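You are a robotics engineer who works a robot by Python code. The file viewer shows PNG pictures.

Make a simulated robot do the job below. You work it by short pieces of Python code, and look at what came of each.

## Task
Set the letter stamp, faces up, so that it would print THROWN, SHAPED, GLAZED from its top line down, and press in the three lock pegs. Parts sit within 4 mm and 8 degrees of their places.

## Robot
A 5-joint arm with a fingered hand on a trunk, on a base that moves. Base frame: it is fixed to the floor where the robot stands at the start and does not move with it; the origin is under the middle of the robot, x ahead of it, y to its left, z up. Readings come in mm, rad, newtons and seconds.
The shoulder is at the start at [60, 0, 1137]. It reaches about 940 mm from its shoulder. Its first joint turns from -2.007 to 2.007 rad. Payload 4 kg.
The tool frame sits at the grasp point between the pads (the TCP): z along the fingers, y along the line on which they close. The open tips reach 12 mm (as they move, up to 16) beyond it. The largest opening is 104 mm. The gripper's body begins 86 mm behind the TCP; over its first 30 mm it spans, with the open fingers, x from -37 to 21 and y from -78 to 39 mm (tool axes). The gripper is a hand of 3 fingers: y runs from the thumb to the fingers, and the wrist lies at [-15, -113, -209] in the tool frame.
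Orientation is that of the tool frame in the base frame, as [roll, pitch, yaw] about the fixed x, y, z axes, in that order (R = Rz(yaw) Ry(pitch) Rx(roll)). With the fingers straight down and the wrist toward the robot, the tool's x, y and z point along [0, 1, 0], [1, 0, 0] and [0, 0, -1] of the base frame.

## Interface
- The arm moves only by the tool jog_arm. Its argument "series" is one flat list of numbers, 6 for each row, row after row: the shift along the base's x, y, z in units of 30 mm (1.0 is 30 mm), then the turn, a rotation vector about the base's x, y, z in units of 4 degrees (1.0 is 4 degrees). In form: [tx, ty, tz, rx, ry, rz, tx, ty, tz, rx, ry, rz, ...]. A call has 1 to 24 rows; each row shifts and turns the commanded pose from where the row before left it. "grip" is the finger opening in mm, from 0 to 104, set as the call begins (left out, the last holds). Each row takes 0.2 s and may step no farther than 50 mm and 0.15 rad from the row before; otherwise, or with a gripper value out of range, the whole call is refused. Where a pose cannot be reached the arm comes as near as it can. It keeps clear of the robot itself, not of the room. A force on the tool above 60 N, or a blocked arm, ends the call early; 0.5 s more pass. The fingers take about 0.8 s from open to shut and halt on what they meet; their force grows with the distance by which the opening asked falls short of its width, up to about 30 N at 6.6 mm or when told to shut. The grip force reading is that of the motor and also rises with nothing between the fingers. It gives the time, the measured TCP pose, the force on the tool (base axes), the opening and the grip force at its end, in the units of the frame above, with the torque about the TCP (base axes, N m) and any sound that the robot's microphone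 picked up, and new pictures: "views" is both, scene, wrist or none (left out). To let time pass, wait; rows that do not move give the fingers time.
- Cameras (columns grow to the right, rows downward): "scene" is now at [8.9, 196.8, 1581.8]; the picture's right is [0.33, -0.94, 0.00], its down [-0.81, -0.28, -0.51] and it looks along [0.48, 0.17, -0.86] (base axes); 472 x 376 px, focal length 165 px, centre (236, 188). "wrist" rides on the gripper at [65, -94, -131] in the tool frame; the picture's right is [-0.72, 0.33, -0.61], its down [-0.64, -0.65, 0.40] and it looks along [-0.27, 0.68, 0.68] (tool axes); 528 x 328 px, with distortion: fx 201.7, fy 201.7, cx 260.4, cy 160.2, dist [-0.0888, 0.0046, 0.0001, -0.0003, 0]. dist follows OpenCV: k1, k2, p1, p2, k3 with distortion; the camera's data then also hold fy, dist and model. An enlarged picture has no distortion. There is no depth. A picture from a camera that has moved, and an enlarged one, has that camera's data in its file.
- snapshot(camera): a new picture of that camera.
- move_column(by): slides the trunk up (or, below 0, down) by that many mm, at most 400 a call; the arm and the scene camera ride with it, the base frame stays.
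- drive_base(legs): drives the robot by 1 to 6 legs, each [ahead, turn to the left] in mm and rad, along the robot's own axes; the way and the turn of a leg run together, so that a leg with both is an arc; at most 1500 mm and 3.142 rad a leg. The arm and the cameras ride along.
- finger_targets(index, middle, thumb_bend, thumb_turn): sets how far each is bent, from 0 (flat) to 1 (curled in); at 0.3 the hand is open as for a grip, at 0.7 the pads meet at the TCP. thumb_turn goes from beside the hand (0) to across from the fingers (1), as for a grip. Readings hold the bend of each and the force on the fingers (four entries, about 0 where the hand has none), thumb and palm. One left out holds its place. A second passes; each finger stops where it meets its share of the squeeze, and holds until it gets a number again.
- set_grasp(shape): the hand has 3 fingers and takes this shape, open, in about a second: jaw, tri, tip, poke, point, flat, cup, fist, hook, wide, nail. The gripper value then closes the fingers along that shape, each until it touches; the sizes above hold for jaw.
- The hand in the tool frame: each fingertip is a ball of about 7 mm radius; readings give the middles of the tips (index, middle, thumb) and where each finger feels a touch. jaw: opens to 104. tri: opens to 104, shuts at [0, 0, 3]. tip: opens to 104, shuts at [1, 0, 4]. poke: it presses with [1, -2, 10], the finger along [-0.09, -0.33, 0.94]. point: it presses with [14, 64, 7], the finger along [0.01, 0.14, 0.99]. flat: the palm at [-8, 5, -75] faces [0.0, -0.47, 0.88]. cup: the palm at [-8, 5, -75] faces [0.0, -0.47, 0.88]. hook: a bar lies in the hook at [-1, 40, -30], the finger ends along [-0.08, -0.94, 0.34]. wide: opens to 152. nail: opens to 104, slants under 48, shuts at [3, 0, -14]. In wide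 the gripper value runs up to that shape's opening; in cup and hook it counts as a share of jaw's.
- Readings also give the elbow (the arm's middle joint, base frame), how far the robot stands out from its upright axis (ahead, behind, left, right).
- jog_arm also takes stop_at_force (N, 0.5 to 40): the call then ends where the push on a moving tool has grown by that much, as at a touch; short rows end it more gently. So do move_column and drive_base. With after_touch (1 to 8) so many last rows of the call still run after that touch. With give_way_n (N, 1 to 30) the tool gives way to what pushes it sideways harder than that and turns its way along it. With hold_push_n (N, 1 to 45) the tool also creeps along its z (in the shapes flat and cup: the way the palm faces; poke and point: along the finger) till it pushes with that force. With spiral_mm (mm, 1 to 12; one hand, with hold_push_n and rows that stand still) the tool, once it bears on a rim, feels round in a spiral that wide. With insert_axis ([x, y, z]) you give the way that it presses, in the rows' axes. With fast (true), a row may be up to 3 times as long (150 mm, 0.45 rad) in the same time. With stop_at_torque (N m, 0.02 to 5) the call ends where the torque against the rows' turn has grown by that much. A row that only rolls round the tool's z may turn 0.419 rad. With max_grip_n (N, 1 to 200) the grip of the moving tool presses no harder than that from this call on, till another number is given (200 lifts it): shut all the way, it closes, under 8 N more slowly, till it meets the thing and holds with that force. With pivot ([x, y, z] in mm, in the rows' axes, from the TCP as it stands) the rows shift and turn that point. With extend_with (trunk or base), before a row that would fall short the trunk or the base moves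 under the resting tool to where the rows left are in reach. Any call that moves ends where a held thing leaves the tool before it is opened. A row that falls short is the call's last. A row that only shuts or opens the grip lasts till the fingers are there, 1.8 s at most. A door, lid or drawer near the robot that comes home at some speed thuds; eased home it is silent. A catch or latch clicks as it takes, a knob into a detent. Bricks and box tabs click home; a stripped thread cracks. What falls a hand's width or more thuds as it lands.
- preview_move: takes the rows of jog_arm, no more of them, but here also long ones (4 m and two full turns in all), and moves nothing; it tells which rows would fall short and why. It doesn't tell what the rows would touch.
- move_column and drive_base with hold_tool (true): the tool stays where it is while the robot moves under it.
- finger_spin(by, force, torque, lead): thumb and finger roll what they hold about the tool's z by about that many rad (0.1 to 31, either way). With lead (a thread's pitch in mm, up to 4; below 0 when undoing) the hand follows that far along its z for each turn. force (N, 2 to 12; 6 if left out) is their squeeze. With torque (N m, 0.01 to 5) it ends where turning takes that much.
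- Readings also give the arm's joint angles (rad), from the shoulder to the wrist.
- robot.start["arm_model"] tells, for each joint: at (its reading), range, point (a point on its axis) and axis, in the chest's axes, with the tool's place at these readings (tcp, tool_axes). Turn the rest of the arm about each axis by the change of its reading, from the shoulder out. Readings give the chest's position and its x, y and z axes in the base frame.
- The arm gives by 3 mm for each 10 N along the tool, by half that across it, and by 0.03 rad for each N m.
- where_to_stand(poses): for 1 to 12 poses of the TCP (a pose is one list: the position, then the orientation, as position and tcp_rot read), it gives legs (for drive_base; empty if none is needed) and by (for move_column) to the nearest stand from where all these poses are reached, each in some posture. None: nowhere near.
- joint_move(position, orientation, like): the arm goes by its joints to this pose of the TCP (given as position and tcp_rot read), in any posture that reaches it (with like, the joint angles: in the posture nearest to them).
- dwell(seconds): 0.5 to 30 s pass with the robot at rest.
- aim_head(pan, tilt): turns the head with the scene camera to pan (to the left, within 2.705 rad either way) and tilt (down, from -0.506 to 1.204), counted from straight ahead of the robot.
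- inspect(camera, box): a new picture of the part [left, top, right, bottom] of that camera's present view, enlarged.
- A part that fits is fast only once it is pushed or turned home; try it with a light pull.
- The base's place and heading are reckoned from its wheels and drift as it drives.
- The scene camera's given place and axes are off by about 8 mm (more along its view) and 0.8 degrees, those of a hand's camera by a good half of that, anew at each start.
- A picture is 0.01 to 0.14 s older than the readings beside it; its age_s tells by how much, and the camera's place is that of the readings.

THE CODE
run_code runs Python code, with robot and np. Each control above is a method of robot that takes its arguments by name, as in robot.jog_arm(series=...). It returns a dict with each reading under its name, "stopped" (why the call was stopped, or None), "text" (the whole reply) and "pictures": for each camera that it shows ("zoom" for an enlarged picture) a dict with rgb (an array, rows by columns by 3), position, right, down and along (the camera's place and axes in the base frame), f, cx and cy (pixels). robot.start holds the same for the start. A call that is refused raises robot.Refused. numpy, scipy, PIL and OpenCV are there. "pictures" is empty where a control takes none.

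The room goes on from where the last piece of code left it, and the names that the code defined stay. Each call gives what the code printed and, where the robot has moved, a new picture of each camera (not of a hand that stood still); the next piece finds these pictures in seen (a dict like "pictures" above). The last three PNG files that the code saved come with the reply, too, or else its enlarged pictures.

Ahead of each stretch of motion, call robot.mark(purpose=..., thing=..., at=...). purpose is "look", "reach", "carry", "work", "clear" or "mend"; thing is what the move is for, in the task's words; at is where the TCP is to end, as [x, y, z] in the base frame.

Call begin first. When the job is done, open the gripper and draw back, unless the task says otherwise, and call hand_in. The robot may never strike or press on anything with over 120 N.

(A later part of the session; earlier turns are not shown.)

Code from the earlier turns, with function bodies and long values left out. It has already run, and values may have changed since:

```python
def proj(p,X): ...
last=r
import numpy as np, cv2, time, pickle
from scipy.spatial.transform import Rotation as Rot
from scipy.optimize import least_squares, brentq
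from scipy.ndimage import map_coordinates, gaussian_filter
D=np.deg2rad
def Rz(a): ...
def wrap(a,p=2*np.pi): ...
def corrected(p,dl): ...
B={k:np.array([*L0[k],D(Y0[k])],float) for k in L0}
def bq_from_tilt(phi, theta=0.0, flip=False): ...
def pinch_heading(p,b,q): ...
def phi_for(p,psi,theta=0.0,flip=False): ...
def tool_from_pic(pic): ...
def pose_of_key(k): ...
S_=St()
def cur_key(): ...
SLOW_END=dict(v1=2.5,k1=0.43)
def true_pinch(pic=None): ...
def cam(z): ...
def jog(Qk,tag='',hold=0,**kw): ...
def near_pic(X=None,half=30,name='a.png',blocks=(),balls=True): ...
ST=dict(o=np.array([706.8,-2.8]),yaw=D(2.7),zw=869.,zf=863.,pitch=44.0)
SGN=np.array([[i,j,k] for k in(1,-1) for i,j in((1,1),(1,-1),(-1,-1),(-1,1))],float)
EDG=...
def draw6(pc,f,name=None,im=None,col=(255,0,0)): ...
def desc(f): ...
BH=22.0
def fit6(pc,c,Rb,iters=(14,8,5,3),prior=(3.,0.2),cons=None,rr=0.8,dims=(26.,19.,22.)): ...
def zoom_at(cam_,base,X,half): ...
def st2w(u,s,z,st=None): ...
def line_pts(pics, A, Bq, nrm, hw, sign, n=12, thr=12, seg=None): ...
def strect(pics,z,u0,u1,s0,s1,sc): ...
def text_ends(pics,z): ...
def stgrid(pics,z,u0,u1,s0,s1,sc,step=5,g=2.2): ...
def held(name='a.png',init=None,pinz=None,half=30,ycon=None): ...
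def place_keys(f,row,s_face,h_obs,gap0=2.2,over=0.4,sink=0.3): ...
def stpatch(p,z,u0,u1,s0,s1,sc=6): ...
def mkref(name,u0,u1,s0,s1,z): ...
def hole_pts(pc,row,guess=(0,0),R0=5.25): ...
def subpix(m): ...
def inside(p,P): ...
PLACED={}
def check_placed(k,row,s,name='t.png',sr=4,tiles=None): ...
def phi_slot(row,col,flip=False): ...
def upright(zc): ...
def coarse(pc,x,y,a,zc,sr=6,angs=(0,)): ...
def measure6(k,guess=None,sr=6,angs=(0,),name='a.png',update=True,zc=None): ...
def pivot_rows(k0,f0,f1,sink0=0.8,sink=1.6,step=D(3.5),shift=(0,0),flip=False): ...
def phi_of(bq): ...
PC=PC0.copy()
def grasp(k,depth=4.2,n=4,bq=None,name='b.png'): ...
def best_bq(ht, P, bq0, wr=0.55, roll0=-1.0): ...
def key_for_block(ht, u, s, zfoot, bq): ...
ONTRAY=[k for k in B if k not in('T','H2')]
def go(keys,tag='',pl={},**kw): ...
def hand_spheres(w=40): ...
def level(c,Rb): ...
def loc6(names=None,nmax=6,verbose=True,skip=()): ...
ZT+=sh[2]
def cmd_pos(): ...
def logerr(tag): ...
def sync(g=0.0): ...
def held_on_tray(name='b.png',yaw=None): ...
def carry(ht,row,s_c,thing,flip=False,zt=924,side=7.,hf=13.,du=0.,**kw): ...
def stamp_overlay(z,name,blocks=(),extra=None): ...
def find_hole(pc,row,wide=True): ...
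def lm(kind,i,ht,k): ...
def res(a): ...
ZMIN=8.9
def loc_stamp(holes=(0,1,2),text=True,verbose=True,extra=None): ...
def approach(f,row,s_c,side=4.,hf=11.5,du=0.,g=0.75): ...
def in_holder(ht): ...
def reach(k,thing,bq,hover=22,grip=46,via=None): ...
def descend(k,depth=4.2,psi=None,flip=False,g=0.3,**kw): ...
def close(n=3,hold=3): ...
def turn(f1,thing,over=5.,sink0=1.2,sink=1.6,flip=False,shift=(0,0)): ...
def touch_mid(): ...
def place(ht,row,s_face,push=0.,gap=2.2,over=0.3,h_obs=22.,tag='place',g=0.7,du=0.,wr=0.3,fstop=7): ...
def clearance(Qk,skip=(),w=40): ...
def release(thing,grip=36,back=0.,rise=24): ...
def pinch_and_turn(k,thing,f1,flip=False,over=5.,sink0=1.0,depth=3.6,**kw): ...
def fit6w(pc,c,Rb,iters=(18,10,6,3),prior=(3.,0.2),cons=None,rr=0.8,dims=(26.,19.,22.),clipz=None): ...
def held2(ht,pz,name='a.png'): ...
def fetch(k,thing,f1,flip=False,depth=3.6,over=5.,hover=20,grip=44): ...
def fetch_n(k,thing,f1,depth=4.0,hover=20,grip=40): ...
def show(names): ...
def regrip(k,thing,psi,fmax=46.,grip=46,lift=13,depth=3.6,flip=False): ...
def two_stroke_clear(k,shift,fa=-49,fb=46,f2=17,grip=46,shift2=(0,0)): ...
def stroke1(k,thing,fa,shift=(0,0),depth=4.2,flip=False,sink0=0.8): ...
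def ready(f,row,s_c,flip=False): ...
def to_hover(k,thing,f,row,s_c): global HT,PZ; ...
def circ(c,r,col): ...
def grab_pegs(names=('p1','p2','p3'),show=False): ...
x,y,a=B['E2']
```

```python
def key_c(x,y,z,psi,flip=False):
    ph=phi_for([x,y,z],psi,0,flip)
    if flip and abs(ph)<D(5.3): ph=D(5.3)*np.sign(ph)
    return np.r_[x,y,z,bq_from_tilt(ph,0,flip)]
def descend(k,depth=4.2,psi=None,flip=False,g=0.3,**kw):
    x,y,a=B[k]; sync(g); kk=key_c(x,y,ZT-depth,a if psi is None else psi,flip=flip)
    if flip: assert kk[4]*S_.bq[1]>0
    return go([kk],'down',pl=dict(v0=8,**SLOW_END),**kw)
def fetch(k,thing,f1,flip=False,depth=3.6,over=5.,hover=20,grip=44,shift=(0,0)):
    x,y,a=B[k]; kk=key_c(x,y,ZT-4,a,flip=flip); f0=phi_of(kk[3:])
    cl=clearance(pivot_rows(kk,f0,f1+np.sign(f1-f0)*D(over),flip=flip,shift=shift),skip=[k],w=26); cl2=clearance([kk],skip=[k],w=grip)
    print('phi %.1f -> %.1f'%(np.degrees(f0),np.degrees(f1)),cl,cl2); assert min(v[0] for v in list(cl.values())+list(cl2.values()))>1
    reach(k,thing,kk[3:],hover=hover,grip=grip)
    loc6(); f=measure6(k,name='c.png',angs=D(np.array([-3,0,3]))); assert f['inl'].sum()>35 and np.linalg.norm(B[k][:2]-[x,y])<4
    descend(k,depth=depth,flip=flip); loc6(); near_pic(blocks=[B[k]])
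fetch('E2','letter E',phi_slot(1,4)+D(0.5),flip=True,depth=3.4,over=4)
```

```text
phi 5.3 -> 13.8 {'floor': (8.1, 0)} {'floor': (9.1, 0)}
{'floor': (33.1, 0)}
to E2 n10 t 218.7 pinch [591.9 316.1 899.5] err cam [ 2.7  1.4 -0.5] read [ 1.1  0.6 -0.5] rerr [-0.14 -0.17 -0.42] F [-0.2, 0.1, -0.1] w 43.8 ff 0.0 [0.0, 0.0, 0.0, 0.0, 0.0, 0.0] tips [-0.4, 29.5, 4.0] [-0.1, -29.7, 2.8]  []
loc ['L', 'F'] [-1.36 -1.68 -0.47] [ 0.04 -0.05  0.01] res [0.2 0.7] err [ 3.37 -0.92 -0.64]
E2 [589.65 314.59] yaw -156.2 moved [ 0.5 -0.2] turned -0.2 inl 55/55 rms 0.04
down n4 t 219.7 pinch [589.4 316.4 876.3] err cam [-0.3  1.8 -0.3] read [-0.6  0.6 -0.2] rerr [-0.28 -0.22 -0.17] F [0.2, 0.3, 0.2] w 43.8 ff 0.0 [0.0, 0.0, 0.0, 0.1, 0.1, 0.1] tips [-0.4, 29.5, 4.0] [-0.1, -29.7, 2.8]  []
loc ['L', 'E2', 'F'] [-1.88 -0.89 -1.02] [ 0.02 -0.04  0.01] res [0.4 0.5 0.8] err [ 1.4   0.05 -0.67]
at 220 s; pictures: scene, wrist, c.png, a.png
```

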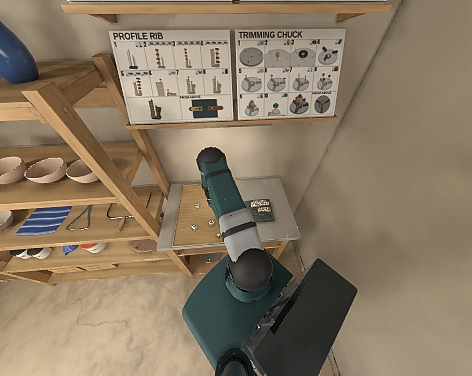

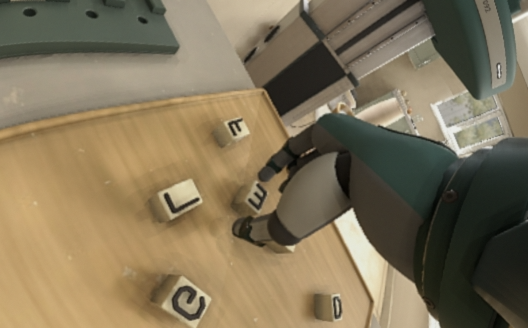

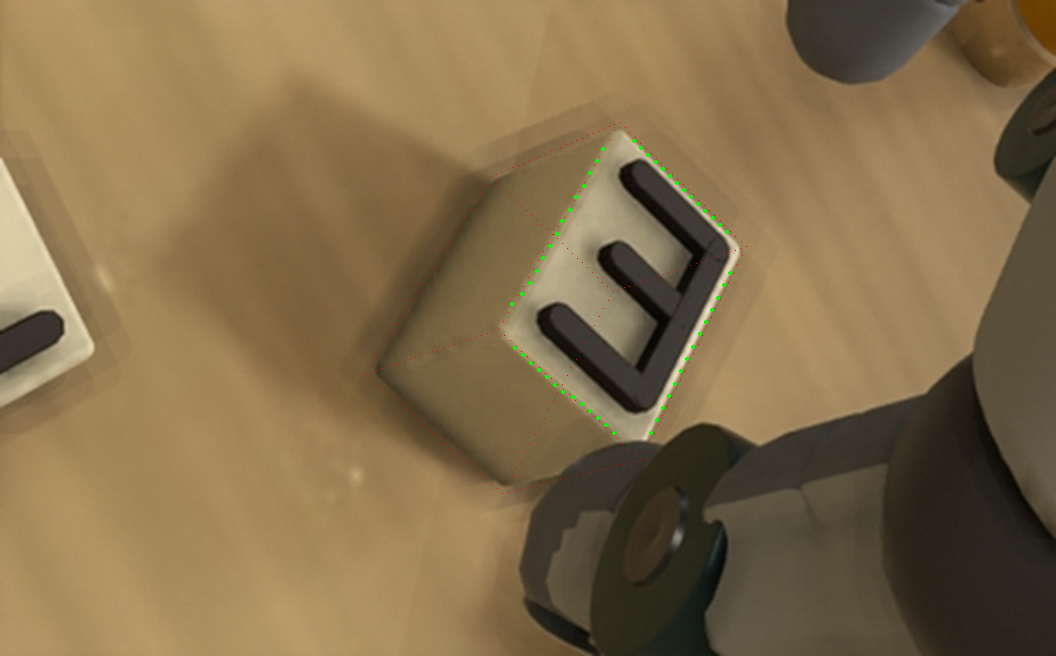

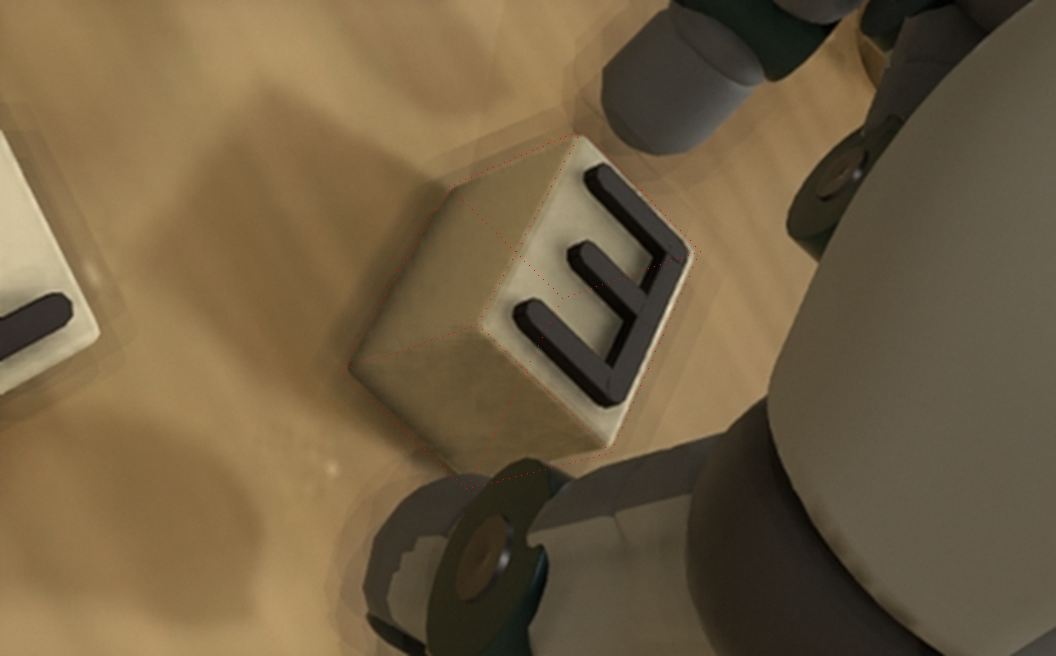

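```python
f=pinch_and_turn('E2','letter E',phi_slot(1,4)+D(0.5),flip=True,over=4.5,depth=3.4); print(ready(f,1,86,flip=True))
```

```text
off [ 1.4  0.1 -0.7]
close n4 t 221.0 pinch [587.4 315.6 877.5] err cam [-0.3  0.9  0.4] read [ 0.   1.7 -0.1] rerr [-0.25 -0.3  -0.3 ] F [0.3, -0.2, -0.2] w 23.3 ff 3.0 [1.6, 0.1, 0.0, 0.0, 1.7, 0.0] tips [-0.2, 19.2, 3.9] [0.2, -18.2, 2.9]  ['mean force: [0.22, 0.1, 0.35]', 'touch: [[0.3, 14.4, 4.2], -, [0.2, -12.1, 3.2]]']
pivot n6 t 222.6 pinch [587.7 314.2 875. ] err cam [ 0.7 -0.2 -0.9] read [ 1.   0.5 -0.3] rerr [ 0.04 -0.05  0.01] F [0.4, -1.0, 0.8] w 22.2 ff 1.1 [1.4, 0.0, 0.0, 0.0, 1.6, 0.0] tips [-0.2, 19.2, 3.9] [-0.5, -17.4, 2.7]  ['touch: [[1.1, 13.9, 3.5], -, [-1.1, -12.1, 3.5]]']
loc ['L', 'F'] [-1.04 -0.33 -1.73] [ 0.02 -0.03  0.  ] res [0.5 0.7] err [ 2.74 -0.73 -0.69]
on tray top [588.64 311.75 880.6 ] roll 7.4 pitch 1.2 yaw -140.5 h 22.0 inl 18/18 rms 0.04 | pinch in block [-1.92 -1.49  5.74] shifts -2.7 -0.1 pinch yaw -144.2 tool c [3.98 0.26 8.42] tips mid y 0.9
at slot roll,pitch,yaw [ 8.2 -1.   2.3]
False
at 223 s; pictures: scene, wrist, b.png
```

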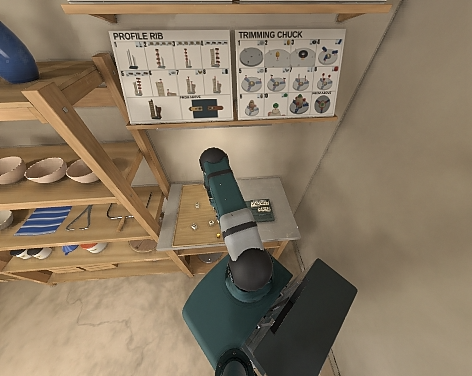

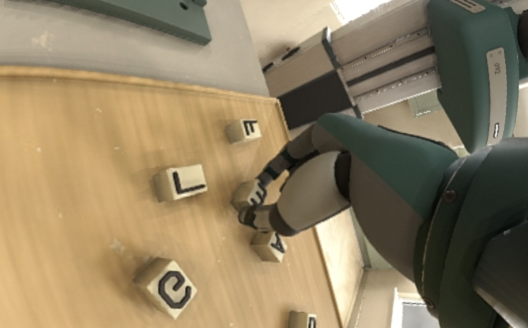

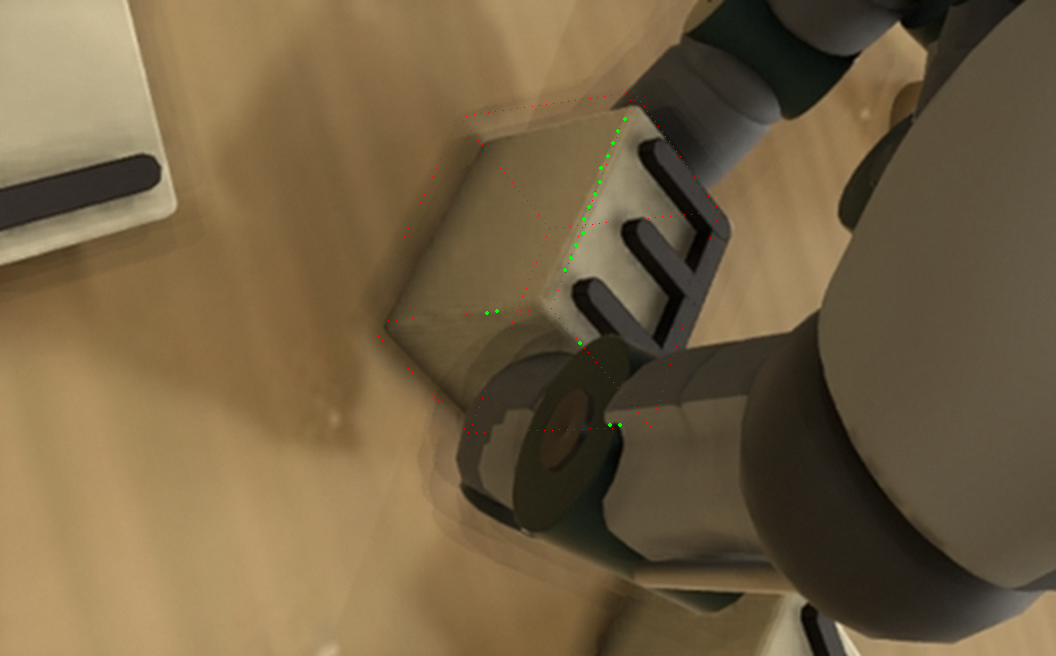

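```python
def fit6g(pc,c,Rb,iters=(6,4,3),prior=(3.,0.2),cons=None,rr=0.8,dims=(26.,19.,22.),mask=None):
    dims=np.array(dims); im=np.log(pc['rgb'].astype(float)+8)*80; ims=[gaussian_filter(im[...,i],1.0) for i in range(3)]
    c0,R0=np.array(c,float),Rb; a=np.zeros(6); o=np.array(pc['position'])
    def geo(a,ins=0):
        R=Rot.from_rotvec(a[3:6]).as_matrix()@R0
        return c0+a[:3],R,(SGN*(dims/2-ins))@R.T+c0+a[:3]
    for hw in iters:
        c,R,C=geo(a,rr); ol=R.T@(o-c); M=[]
        pxmm=np.linalg.norm(proj(pc,c+np.array(pc['down']))-proj(pc,c)); hwp=max(hw*pxmm/7,2.5)
        for ei,(i,j,f1,f2) in enumerate(EDG):
            m1=(ol[f1[0]]*f1[1]-dims[f1[0]]/2)/np.linalg.norm(ol); m2=(ol[f2[0]]*f2[1]-dims[f2[0]]/2)/np.linalg.norm(ol)
            v1,v2=m1>0,m2>0
            if not(v1 or v2) or (v1 and v2 and min(m1,m2)<0.12): continue
            A,Bq=proj(pc,C[i]),proj(pc,C[j]); t=(Bq-A)/np.linalg.norm(Bq-A); n=np.array([-t[1],t[0]])
            if n@((A+Bq)/2-proj(pc,c))<0: n=-n
            e3=(C[j]-C[i])/np.linalg.norm(C[j]-C[i]); mid=(C[i]+C[j])/2; n3=np.cross(e3,mid-o); n3/=np.linalg.norm(n3)
            if n3@(mid-c)<0: n3=-n3
            off=rr*(R[:,f1[0]]*f1[1]+R[:,f2[0]]*f2[1])/np.sqrt(2) if(v1 and v2) else rr*n3
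            A,Bq=proj(pc,C[i]+off),proj(pc,C[j]+off); ts=np.linspace(.1,.9,14); s=np.arange(-hwp-5,hwp+5.01,0.25)
            P=A+(Bq-A)*ts[:,None,None]+s[None,:,None]*n
            V=np.stack([np.mean([map_coordinates(ch,[P[...,1]+w*t[1],P[...,0]+w*t[0]],order=1,mode='nearest') for w in(-2,0,2)],0) for ch in ims],-1)
            for q in range(len(ts)):
                if mask is not None and mask(A+(Bq-A)*ts[q]): continue
                v=V[q]; ss=s[4:-4]; dv=v[8:]-v[:-8]; dl=dv.mean(1); g=np.abs(dl)+3*np.linalg.norm(dv-dl[:,None],axis=1); g=g*(np.abs(ss)<=hwp)
                k=(g*np.exp(-0.5*(ss/(1.2*hwp))**2)).argmax()
                if g[k]<4 or k<2 or k>len(g)-3 or g[k-2]==0 or g[k+2]==0: continue
                lo,hi=max(k-6,0),k+7; ww=np.clip(g[lo:hi]-0.5*g[k],0,None); s0=(ww*ss[lo:hi]).sum()/ww.sum()
                M.append((ei,*(A+(Bq-A)*ts[q]+s0*n),0.3 if(v1 and v2) else 0.8,*off))
        M=np.array(M); e=M[:,0].astype(int); I=np.array([EDG[k][0] for k in e]); J=np.array([EDG[k][1] for k in e])
        def res(a):
            c,R,C=geo(a,rr); A,Bq=proj(pc,C[I]+M[:,4:]),proj(pc,C[J]+M[:,4:]); t=(Bq-A)/np.linalg.norm(Bq-A,axis=1)[:,None]; dd=M[:,1:3]-A
            return np.r_[(t[:,0]*dd[:,1]-t[:,1]*dd[:,0])*M[:,3]/pxmm/0.12,a[:3]/prior[0],a[3:6]/prior[1]]
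        fs=max(hw/4,1.)
        def res2(a):
            r_=res(a); n_=len(M); r_[:n_]=np.sign(r_[:n_])*fs*np.sqrt(np.log1p((r_[:n_]/fs)**2))
            return r_ if cons is None else np.r_[r_,cons(*geo(a)[:2])]
        a=least_squares(res2,a).x
    c,R,C=geo(a); rs=res(a)[:len(M)]; inl=np.abs(rs)<2.5
    return dict(c=c,R=R,C=C,M=M,inl=inl,h=dims[2],rms=np.sqrt(np.mean(rs[inl]**2))*0.12)
def held_on_tray(name='b.png',yaw=None):
    p,R=tool_from_pic(corrected(S_.pic,S_.v)); tp=p+R@PC
    z=zoom_at('wrist',S_.pic,tp-[0,0,6],30); pc=cam(z); yc=(last['fingertips'][0][1]+last['fingertips'][2][1])/2
    y=R[:,1]; best=None; a0=np.arctan2(y[1],y[0])
    for fn in (fit6,fit6g):
        for dy,da in ((0,0),(-2.5,0),(2.5,0),(0,.1),(0,-.1),(-1.5,-.05),(1.5,.05)):
            try: f=fn(pc,np.r_[(tp+y*(yc+1.4+dy))[:2],ZT-BH/2],Rz(a0+da),iters=(18,10,6,3))
            except Exception: continue
            if best is None or f['inl'].sum()>best['inl'].sum()+4: best=f
            if fn is fit6 and best['inl'].sum()>64: break
        if best['inl'].sum()>58: break
    f=best
    if name: draw6(pc,f,name)
    d=f['c']-pc['position']; d/=np.linalg.norm(d); low=np.sort(f['C'][:,2])[:2].mean()
    t1=(ZT-BH-low)/d[2]; t2=(yc+0.4-(R.T@(f['c']-p))[1])/(R.T@d)[1]; w1=(d[2]/0.5)**2; w2=((R.T@d)[1]/0.7)**2
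    t=(t1*w1+t2*w2)/(w1+w2); f['c']=f['c']+t*d; f['C']=f['C']+t*d
    f['tool']=(R.T@(f['c']-p),R.T@f['R']); f['pin']=f['R'].T@(tp-f['c'])
    print('on tray',desc(f),'| pinch in block',f['pin'].round(2),'shifts %.1f %.1f'%(t1,t2),'pinch yaw %.1f'%np.degrees(a0),'tool c',f['tool'][0].round(2),'tips mid y %.1f'%yc)
    return f
f=held_on_tray(); print(ready(f,1,86,flip=True))
```

```text
on tray top [587.03 312.35 880.2 ] roll 0.4 pitch 0.7 yaw -144.7 h 22.0 inl 100/101 rms 0.10 | pinch in block [-2.88  0.44  5.99] shifts -5.2 -5.4 pinch yaw -144.2 tool c [1.44 1.4  9.55] tips mid y 0.9
at slot roll,pitch,yaw [ 0.1 -0.1  0.3]
True
at 223 s; pictures: b.png
```

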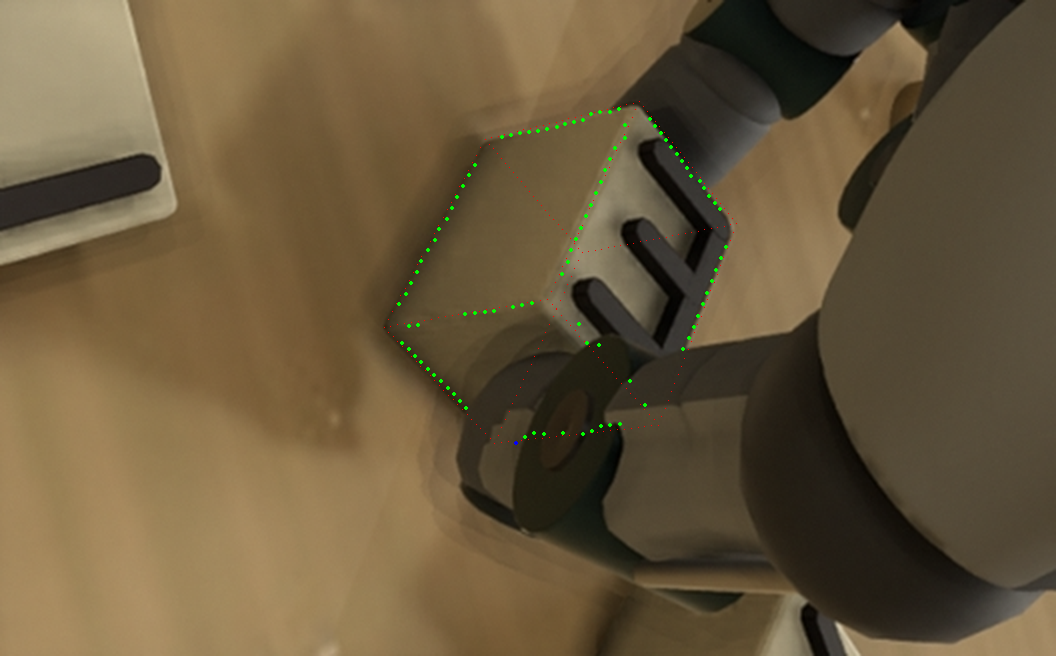

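```python
HT=f['tool']; PZ=f['pin'][2]; ONTRAY.remove('E2')
carry(HT,1,86,'letter E',flip=True,hf=14.5,side=9,grip=0,max_grip_n=3); loc_stamp(); f=held2(HT,PZ)
```

```text
bq [ 50.1 -22.3] block roll,pitch,yaw [ 0.1 -0.1  0.3]
{'floor': (31.2, 0), '@W': (7.9, 0), '@N': (7.6, 0)}
speed x1.12
carry n24 t 227.9 pinch [651.6  88.6 898.5] err cam [ 1.2 -1.6  0.8] read [ 0.5 -1.2 -0.4] rerr [ 0.11  0.03 -0.4 ] F [-0.7, -1.1, -0.7] w 21.2 ff 2.7 [3.2, 0.0, 0.0, 0.0, 3.2, 0.0] tips [-0.2, 19.5, 4.7] [-0.5, -17.4, 2.7]  ['touch: [[0.5, 14.0, 4.3], -, [-0.7, -11.7, 4.1]]']
loc ['h0', 'h1', 'h2'] [-0.6  -0.01 -1.52] [ 0.03 -0.02 -0.02] res 1.2 0.58 pinch [-47.21  94.66 898.93] err [-0.15 -0.66  1.18]
held top [653.01  88.39 903.43] roll 1.4 pitch -0.5 yaw 5.5 h 22.0 inl 71/71 rms 0.06 | pinch in block [-2.6   1.3   6.49] shifts -1.2 -0.1 pinch yaw 4.5 tool c [ 0.91  1.19 10.2 ] touch mid 1.4
foot centre [-44.43  93.92  15.18] lowest 14.8
at 228 s; pictures: scene, wrist, a.png
```

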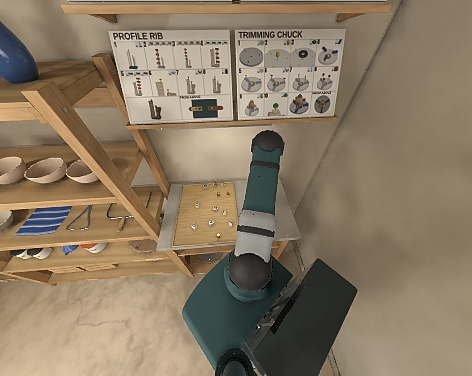

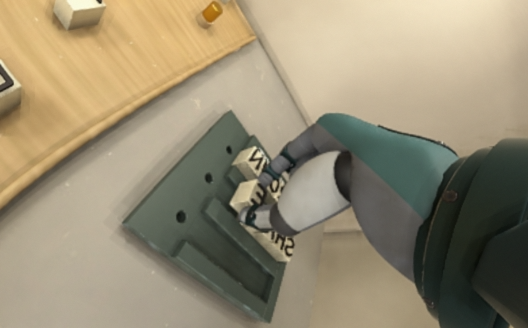

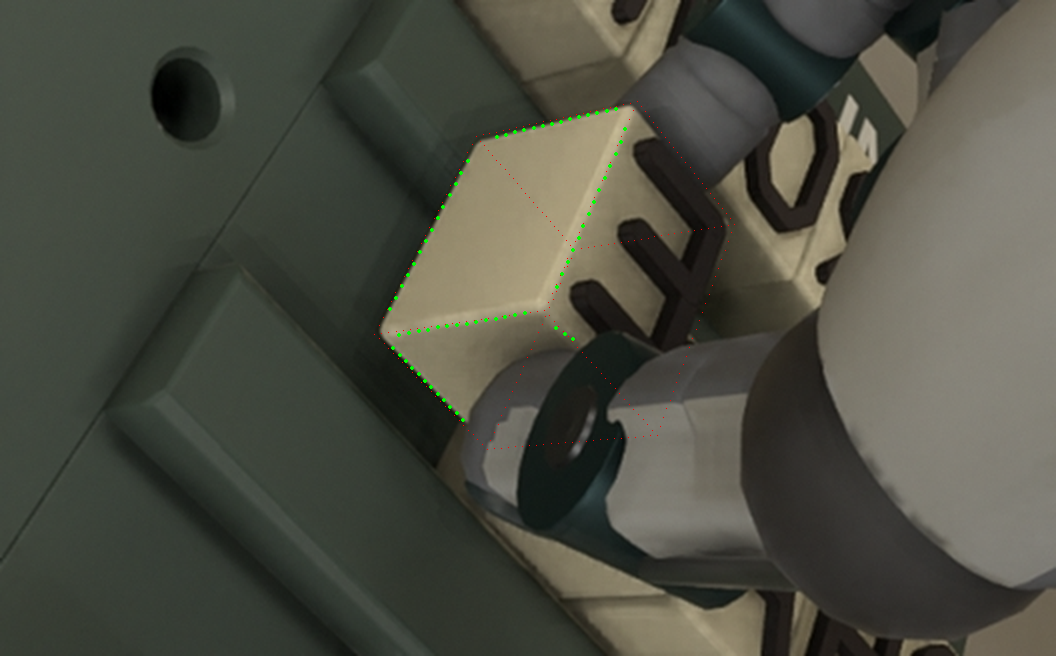

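```python
place(f['tool'],1,76.4,push=1.6,wr=0.42); loc_stamp(); f2=held2(f['tool'],PZ)
```

```text
block roll,pitch,yaw [ 3.1 -0.2  0.5]
foot above floor at the end -0.2
place n9 t 229.8 pinch [651.1  82.4 883.5] err cam [-0.   0.6 -0.5] read [ 0.5  1.9 -0.5] rerr [ 0.15 -0.08 -0.14] F [-1.6, 1.3, 1.4] w 21.2 ff 2.9 [2.8, 0.0, 0.0, 0.0, 4.1, 0.0] tips [-0.2, 19.5, 4.7] [0.2, -17.8, 3.2]  ['touch: [[0.6, 13.9, 3.9], -, [0.7, -11.6, 2.7]]']
loc ['h0', 'h1', 'h2'] [ 0.59 -0.79 -0.91] [ 0.04  0.01 -0.  ] res 0.4 0.27 pinch [-46.61  88.14 884.72] err [0.21 1.24 0.76]
held top [653.41  81.59 889.71] roll 8.8 pitch -0.4 yaw 1.8 h 22.0 inl 56/56 rms 0.02 | pinch in block [-2.13  0.77  5.84] shifts 3.1 4.0 pinch yaw 1.5 tool c [1.78 0.72 9.34] touch mid 1.3
foot centre [-44.31  89.89   1.71] lowest 0.2
at 230 s; pictures: scene, wrist, a.png
```

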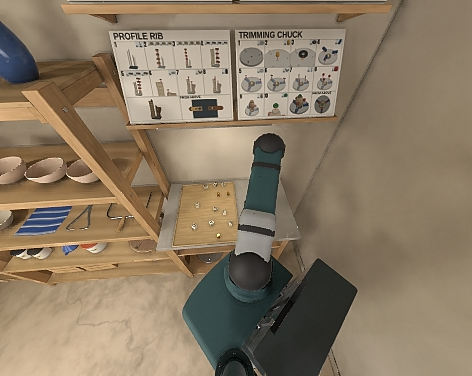

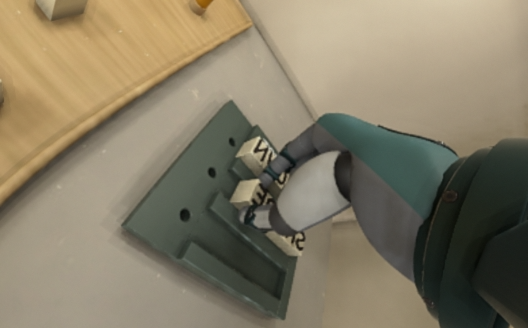

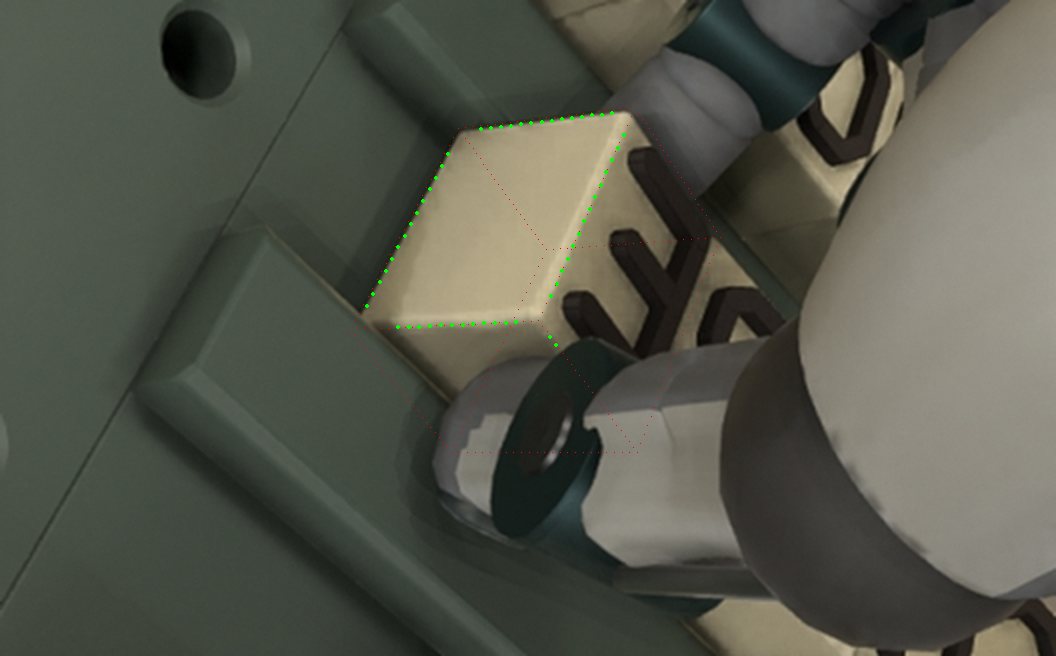

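```python
release('letter E',grip=29,back=0.6); loc_stamp(); PLACED['E2']=check_placed('E2',1,88)
```

```text
release n6 t 231.4 pinch [651.4  85.6 906.5] err cam [ 0.4  1.2 -0.6] read [ 0.9  0.3 -0.3] rerr [ 0.16  0.15 -0.25] F [0.1, 0.5, -0.5] w 26.4 ff 0.2 [0.1, 0.1, 0.0, 0.0, 0.0, 0.0] tips [0.2, 20.8, 4.5] [0.2, -22.4, 4.2]  []
loc ['h0', 'h1', 'h2'] [ 1.08  0.15 -0.21] [ 0.01  0.01 -0.02] res 0.4 0.22 pinch [-46.16  90.   907.4 ] err [0.65 0.53 0.32]
E2 u 0.44 s 88.11 free z -0.9 roll -0.9 pitch 1.7 yaw -0.3 76
at 231 s; pictures: scene, wrist, t.png
```

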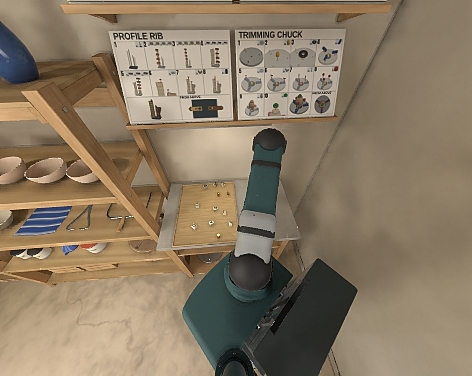

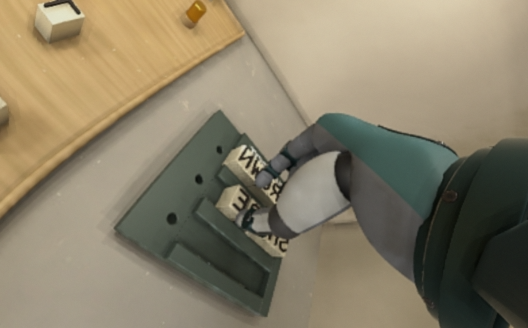

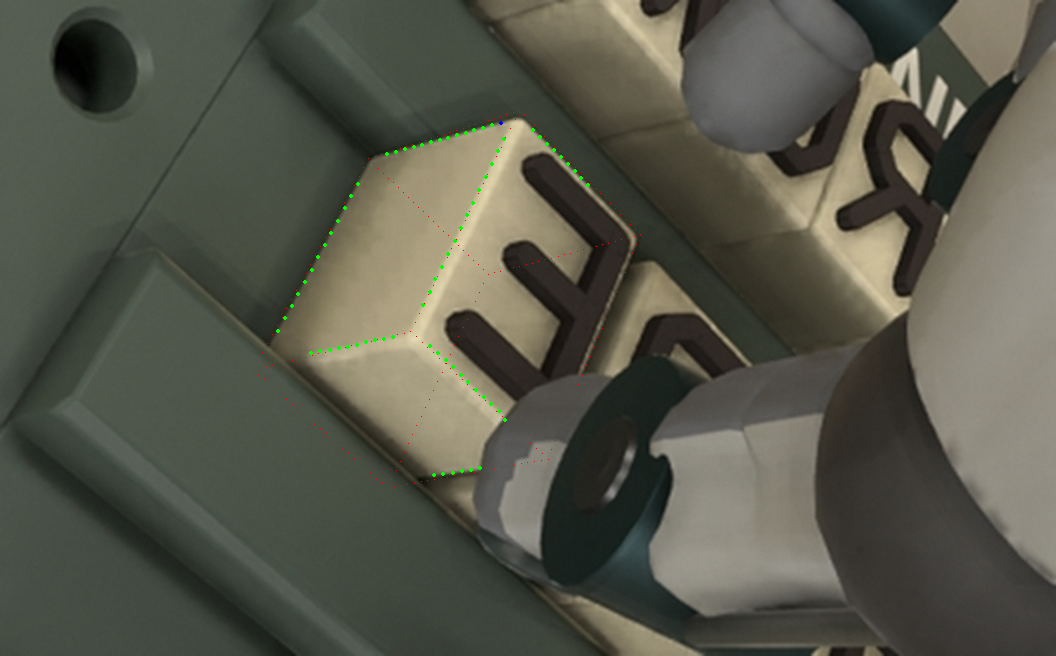

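```python
x,y,a=B['D2']; print(np.degrees(phi_for([x,y,876],a)), np.degrees(phi_slot(1,5)))
fetch('D2','letter D',phi_slot(1,5)+D(0.8),depth=3.2,over=3)
```

```text
9.987856820965712 11.570914491184116
phi 10.0 -> 12.4 {'floor': (8.3, 0)} {'floor': (9.2, 0)}
{'floor': (33.2, 0)}
to D2 n13 t 234.5 pinch [557.6 463.7 899. ] err cam [-0.9 -0.5 -1. ] read [-1.4  0.4  0.1] rerr [ 0.1   0.36 -0.4 ] F [-1.0, 0.2, 0.5] w 40.2 ff 0.1 [0.1, 0.0, 0.0, 0.1, 0.0, 0.0] tips [0.1, 29.3, 4.1] [-0.1, -30.1, 4.3]  []
loc ['G'] [ 1.07 -0.34 -0.17] [ 0.01  0.05 -0.04] res [1.] err [-0.2  -0.33  0.1 ]
D2 [558.75 462.96] yaw 50.2 moved [ 0.3 -1.2] turned -0.3 inl 107/107 rms 0.08
down n4 t 235.6 pinch [559.3 463.8 874.9] err cam [ 0.5  0.9 -1.9] read [ 0.6 -0.3 -0.9] rerr [-0.07  0.3  -0.2 ] F [0.3, -0.3, -0.3] w 40.2 ff 0.1 [0.0, 0.0, 0.0, 0.0, 0.0, 0.0] tips [0.1, 29.3, 4.1] [-0.1, -30.1, 4.3]  []
loc ['D2', 'G', 'E1'] [ 0.24  0.31 -0.75] [-0.02  0.22 -0.07] res [0.3 1.1 1.2] err [ 0.67  0.16 -0.89]
at 236 s; pictures: scene, wrist, c.png, a.png
```

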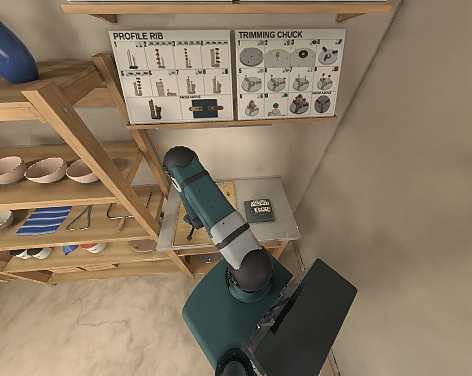

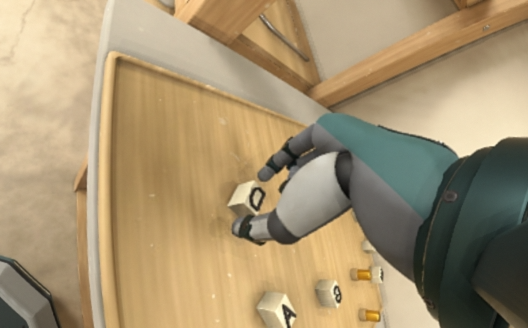

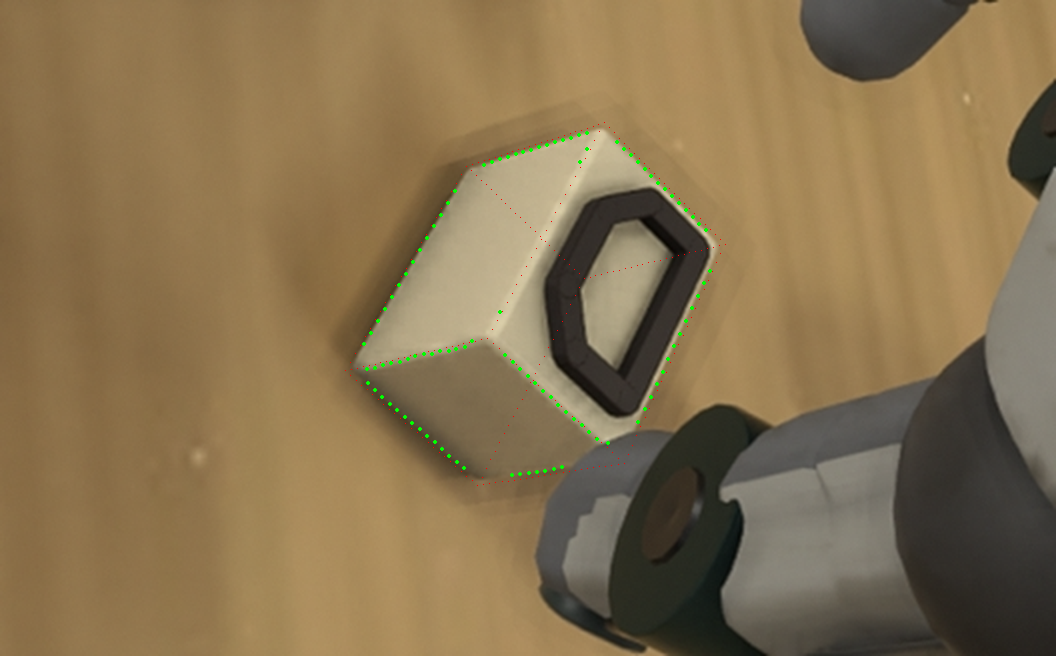

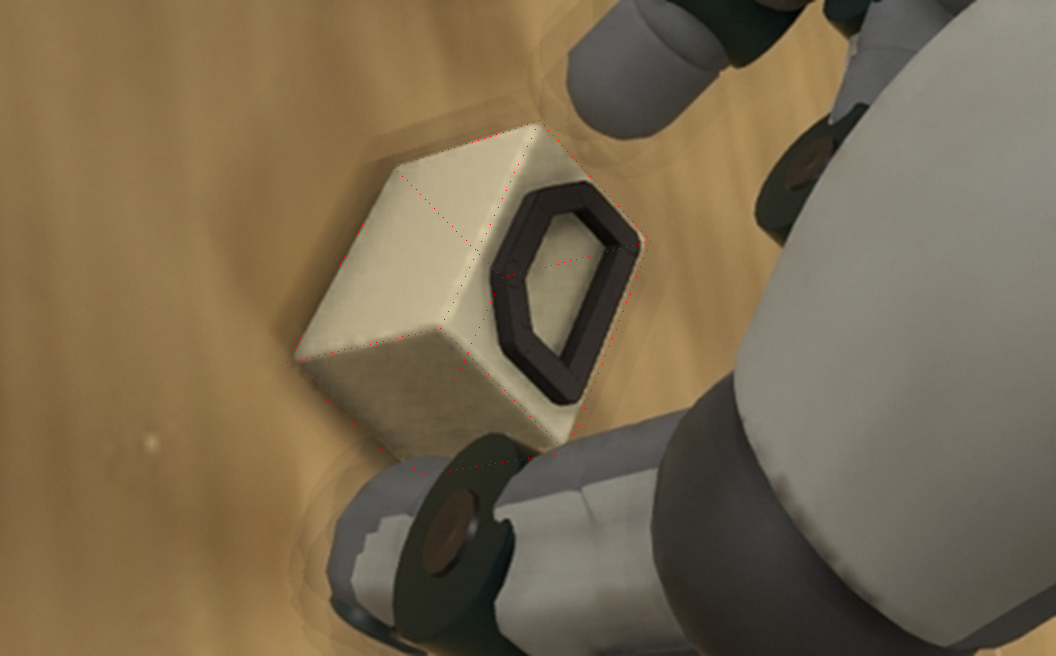

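```python
def pinch_only(k,depth=3.4):
    x,y,a=B[k]; e=true_pinch()-[x,y,ZT-depth]; print('off',e.round(1)); sync(); k0=cur_key()
    if np.abs(e).max()>1.2: k0[:3]-=0.7*e
    jog([k0],'close',hold=3,grip=0,max_grip_n=3); loc6(skip=[k]); return held_on_tray('b.png')
f=pinch_only('D2')
if ready(f,1,105.5):
    HT=f['tool']; PZ=f['pin'][2]; ONTRAY.remove('D2')
    carry(HT,1,105.5,'letter D',side=7,hf=13,grip=0,max_grip_n=3); loc_stamp(); f=held2(HT,PZ)
```

```text
off [ 0.7  0.2 -0.7]
close n4 t 237.2 pinch [559.3 463.9 875. ] err cam [ 0.2  0.8 -1.5] read [ 0.3 -0.4 -0.4] rerr [-0.05  0.28 -0.19] F [1.0, -0.9, 0.2] w 20.7 ff 3.3 [3.3, 0.1, 0.0, 0.1, 3.2, 0.0] tips [0.4, 20.2, 3.7] [-0.6, -18.9, 3.4]  ['mean force: [0.51, 0.21, -0.08]', 'touch: [[0.0, 14.4, 4.2], -, [0.9, -10.8, 2.8]]']
loc ['G', 'E1'] [ 0.24 -0.08 -1.13] [-0.03  0.23 -0.05] res [1.  1.2] err [ 0.05  0.33 -0.09]
on tray top [561.16 466.44 880.66] roll 1.4 pitch 1.4 yaw 51.2 h 22.0 inl 80/80 rms 0.07 | pinch in block [-3.52 -0.43  6.68] shifts -0.6 -2.7 pinch yaw 50.1 tool c [ 2.2   1.95 10.14] tips mid y 0.7
at slot roll,pitch,yaw [-0.  -0.1  0.2]
bq [ 50.2 -17.7] block roll,pitch,yaw [-0.  -0.1  0.2]
{'floor': (30.7, 0), '@N': (7.8, 0)}
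carry n14 t 240.5 pinch [649.2 108.1 898. ] err cam [0.3 1.2 1. ] read [-0.5  0.2  1.1] rerr [ 0.13 -0.01 -0.19] F [-0.8, 1.0, 0.0] w 20.8 ff 2.9 [3.1, 0.1, 0.1, 0.0, 3.1, 0.0] tips [0.4, 20.2, 3.7] [1.0, -16.6, 3.5]  ['touch: [[0.2, 15.5, 3.5], -, [0.6, -11.8, 3.1]]']
loc ['h0', 'h1', 'h2'] [ 0.42 -0.02 -0.56] [0.   0.02 0.01] res 0.6 0.38 pinch [-47.58 113.16 898.69] err [0.1  1.15 1.75]
held top [652.65 108.73 903.12] roll -0.3 pitch 0.4 yaw 3.4 h 22.0 inl 70/71 rms 0.06 | pinch in block [-3.67 -0.48  6.54] shifts 0.9 0.8 pinch yaw 2.7 tool c [ 2.16  2.06 10.04] touch mid 2.1
foot centre [-44.02 113.55  14.86] lowest 14.7
at 240 s; pictures: scene, wrist, b.png, a.png
```

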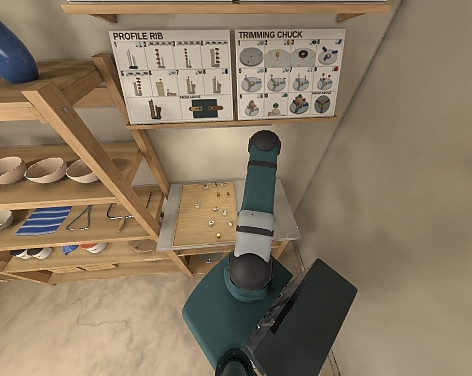

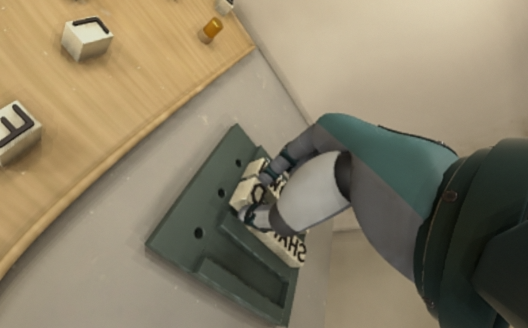

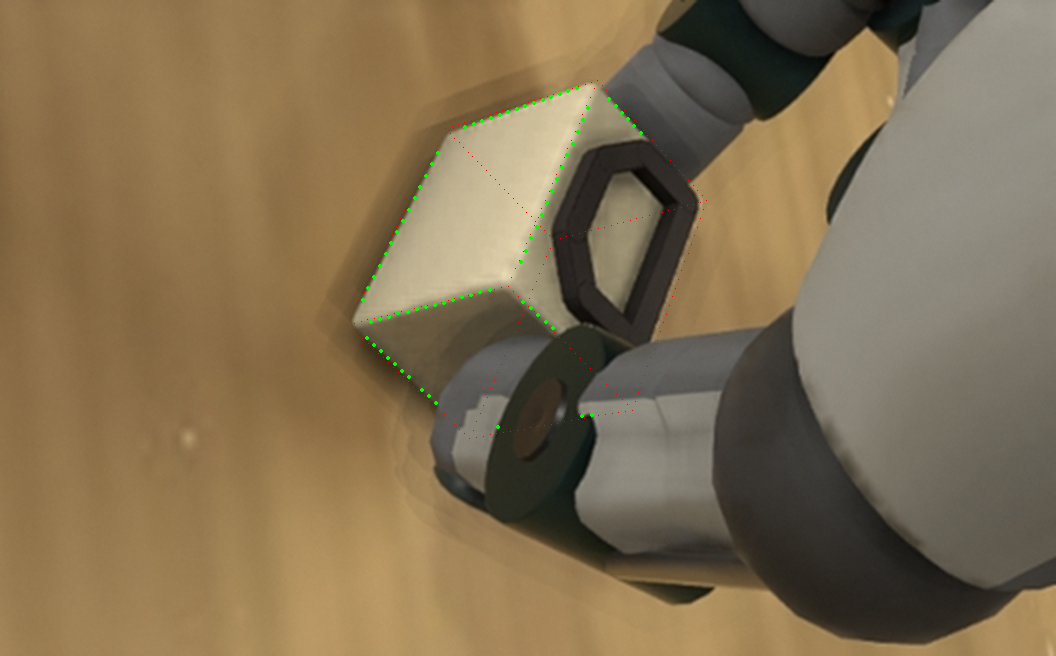

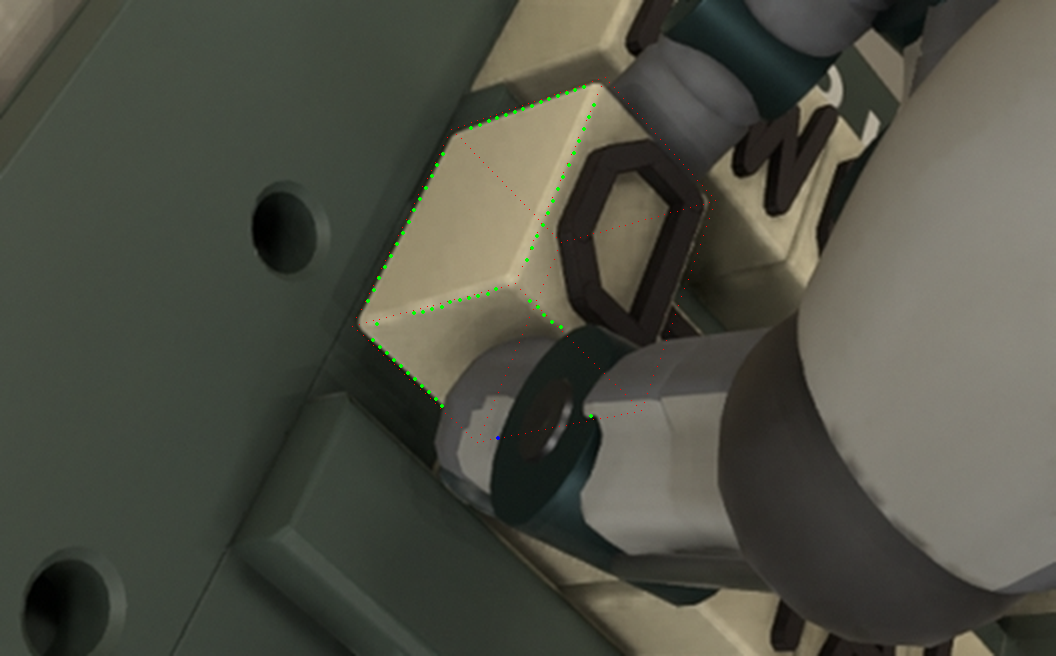

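```python
def place(ht,row,s_face,push=0.,gap=2.2,over=0.3,h_obs=22.,tag='place',g=0.7,du=0.,wr=0.4,fstop=7,hs=1.6):
    u=-ST['pitch']*row+du; sync(g); k0=cur_key()
    bq,an=best_bq(ht,k0[:3],S_.bq,wr=wr); print('block roll,pitch,yaw',an.round(1))
    lean=max(np.tan(D(an[0]))*h_obs,0)*0.6
    sc=s_face+9.5+lean
    def KB(ds,h): return key_for_block(ht,u,sc+ds,ST['zf']+abs(np.sin(D(an[0])))*7+h,bq)
    kf=KB(0,0); p,R=pose_of_key(kf); tz=[(p+R@np.array(last['fingertips'][i]))[2] for i in(0,2)]; zmin=ST['zw']+ZMIN
    lift=max(zmin-tz[0],zmin-0.5-tz[1],0.); print('foot above floor at the end %.1f'%lift)
    h0=k0[2]-kf[2]; top=max(lift,hs); h1=min(h0-0.5,11.5); g0=gap+push
    Qk=[KB(g0+0.5,(h0+h1)/2),KB(g0+0.3,h1-0.5),KB(g0,8.5),KB(g0,6.3),KB(g0-0.3,max(4,top+1.5))]
    n=max(int(np.ceil((g0+over)/2.4)),2)
    Qk+=[KB(g0-(g0+over)*(i+1)/n,top+0.4*(i==0)) for i in range(n)]+[KB(-over*0.6,lift)]
    return jog(Qk,tag,hold=1,stop_at_force=fstop)
place(f['tool'],1,95.5,push=3.2,over=0.9); loc_stamp(); f2=held2(f['tool'],PZ)
```

```text
block roll,pitch,yaw [-0.2 -0.   0.1]
foot above floor at the end 0.0
place n10 t 243.1 pinch [648.8  99.  883. ] err cam [-0.4  0.1 -0.8] read [-0.2 -0.3  0.3] rerr [ 0.12  0.03 -0.27] F [-0.1, 0.6, 0.0] w 21.2 ff 2.7 [3.1, 0.0, 0.0, 0.0, 4.0, 0.0] tips [0.4, 20.2, 3.7] [1.0, -16.6, 3.5] STOP stopped in row 10: the force on the tool changed by as much as was asked; the commanded pose now lies on the row's line, as far along as the tool got ['touch: [[0.2, 15.1, 4.1], -, [0.8, -13.3, 5.0]]', "stopped in row 10: the force on the tool changed by as much as was asked; the commanded pose now lies on the row's line, as far along as the tool got"]
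loc ['h0', 'h1', 'h2'] [ 1.06 -0.6  -0.88] [ 0.03  0.02 -0.  ] res 0.4 0.27 pinch [-48.04 104.33 884.58] err [-0.2   0.23  0.75]
held top [651.99 100.09 890.02] roll 0.5 pitch 0.7 yaw 2.2 h 22.0 inl 57/59 rms 0.03 | pinch in block [-2.98 -0.84  5.53] shifts 6.2 5.1 pinch yaw 1.1 tool c [2.39 1.31 8.96] touch mid 1.6
foot centre [-45.24 105.28   1.76] lowest 1.5
at 243 s; pictures: scene, wrist, a.png
```

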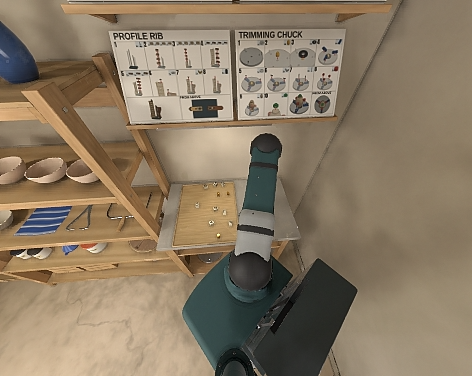

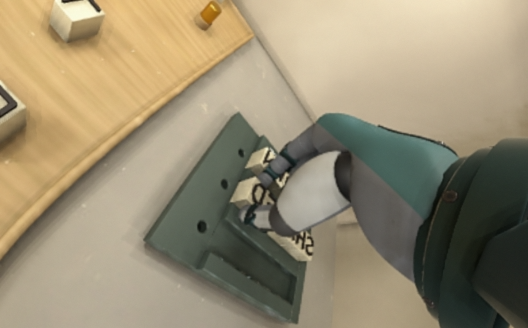

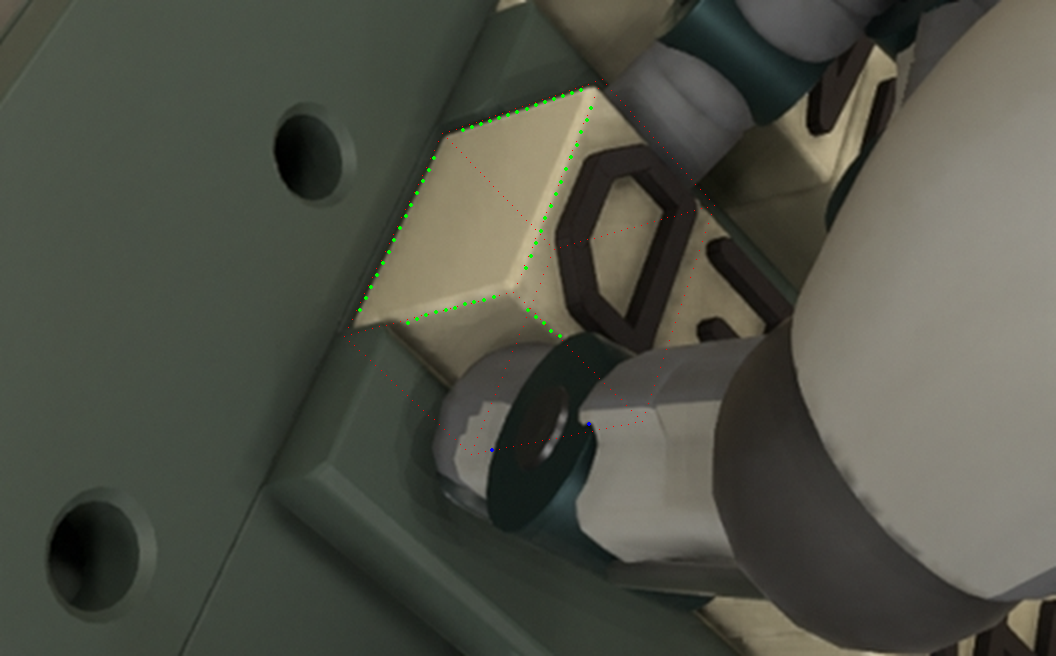

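```python
release('letter D',grip=29,back=0.0); loc_stamp(); PLACED['D2']=check_placed('D2',1,105.3)
PLACED['E2']=(-44.15,86.1,0); PLACED['P']=(-44.15,67.0,0)
stamp_overlay(zoom_at('wrist',S_.pic,st2w(-30,85,885),50),'c.png',blocks=[PLACED['D2'],PLACED['E2']])
```

```text
release n6 t 244.9 pinch [648.9 100.3 909.2] err cam [-0.5  0.2  1.7] read [-1.3  0.6 -0.1] rerr [ 0.19 -0.29 -0.31] F [0.0, -0.3, -0.5] w 28.6 ff 0.0 [0.1, 0.0, 0.0, 0.1, 0.0, 0.1] tips [0.4, 22.4, 3.9] [-0.7, -22.2, 3.1]  []
loc ['h0', 'h1', 'h2'] [-0.31  0.1   0.18] [-0.01 -0.01  0.  ] res 0.7 0.33 pinch [-48.08 105.48 908.85] err [-0.5   0.26  1.29]
D2 u 0.54 s 104.79 free z -0.8 roll 1.1 pitch -2.0 yaw 0.9 84
at 245 s; pictures: scene, wrist, t.png, c.png
```

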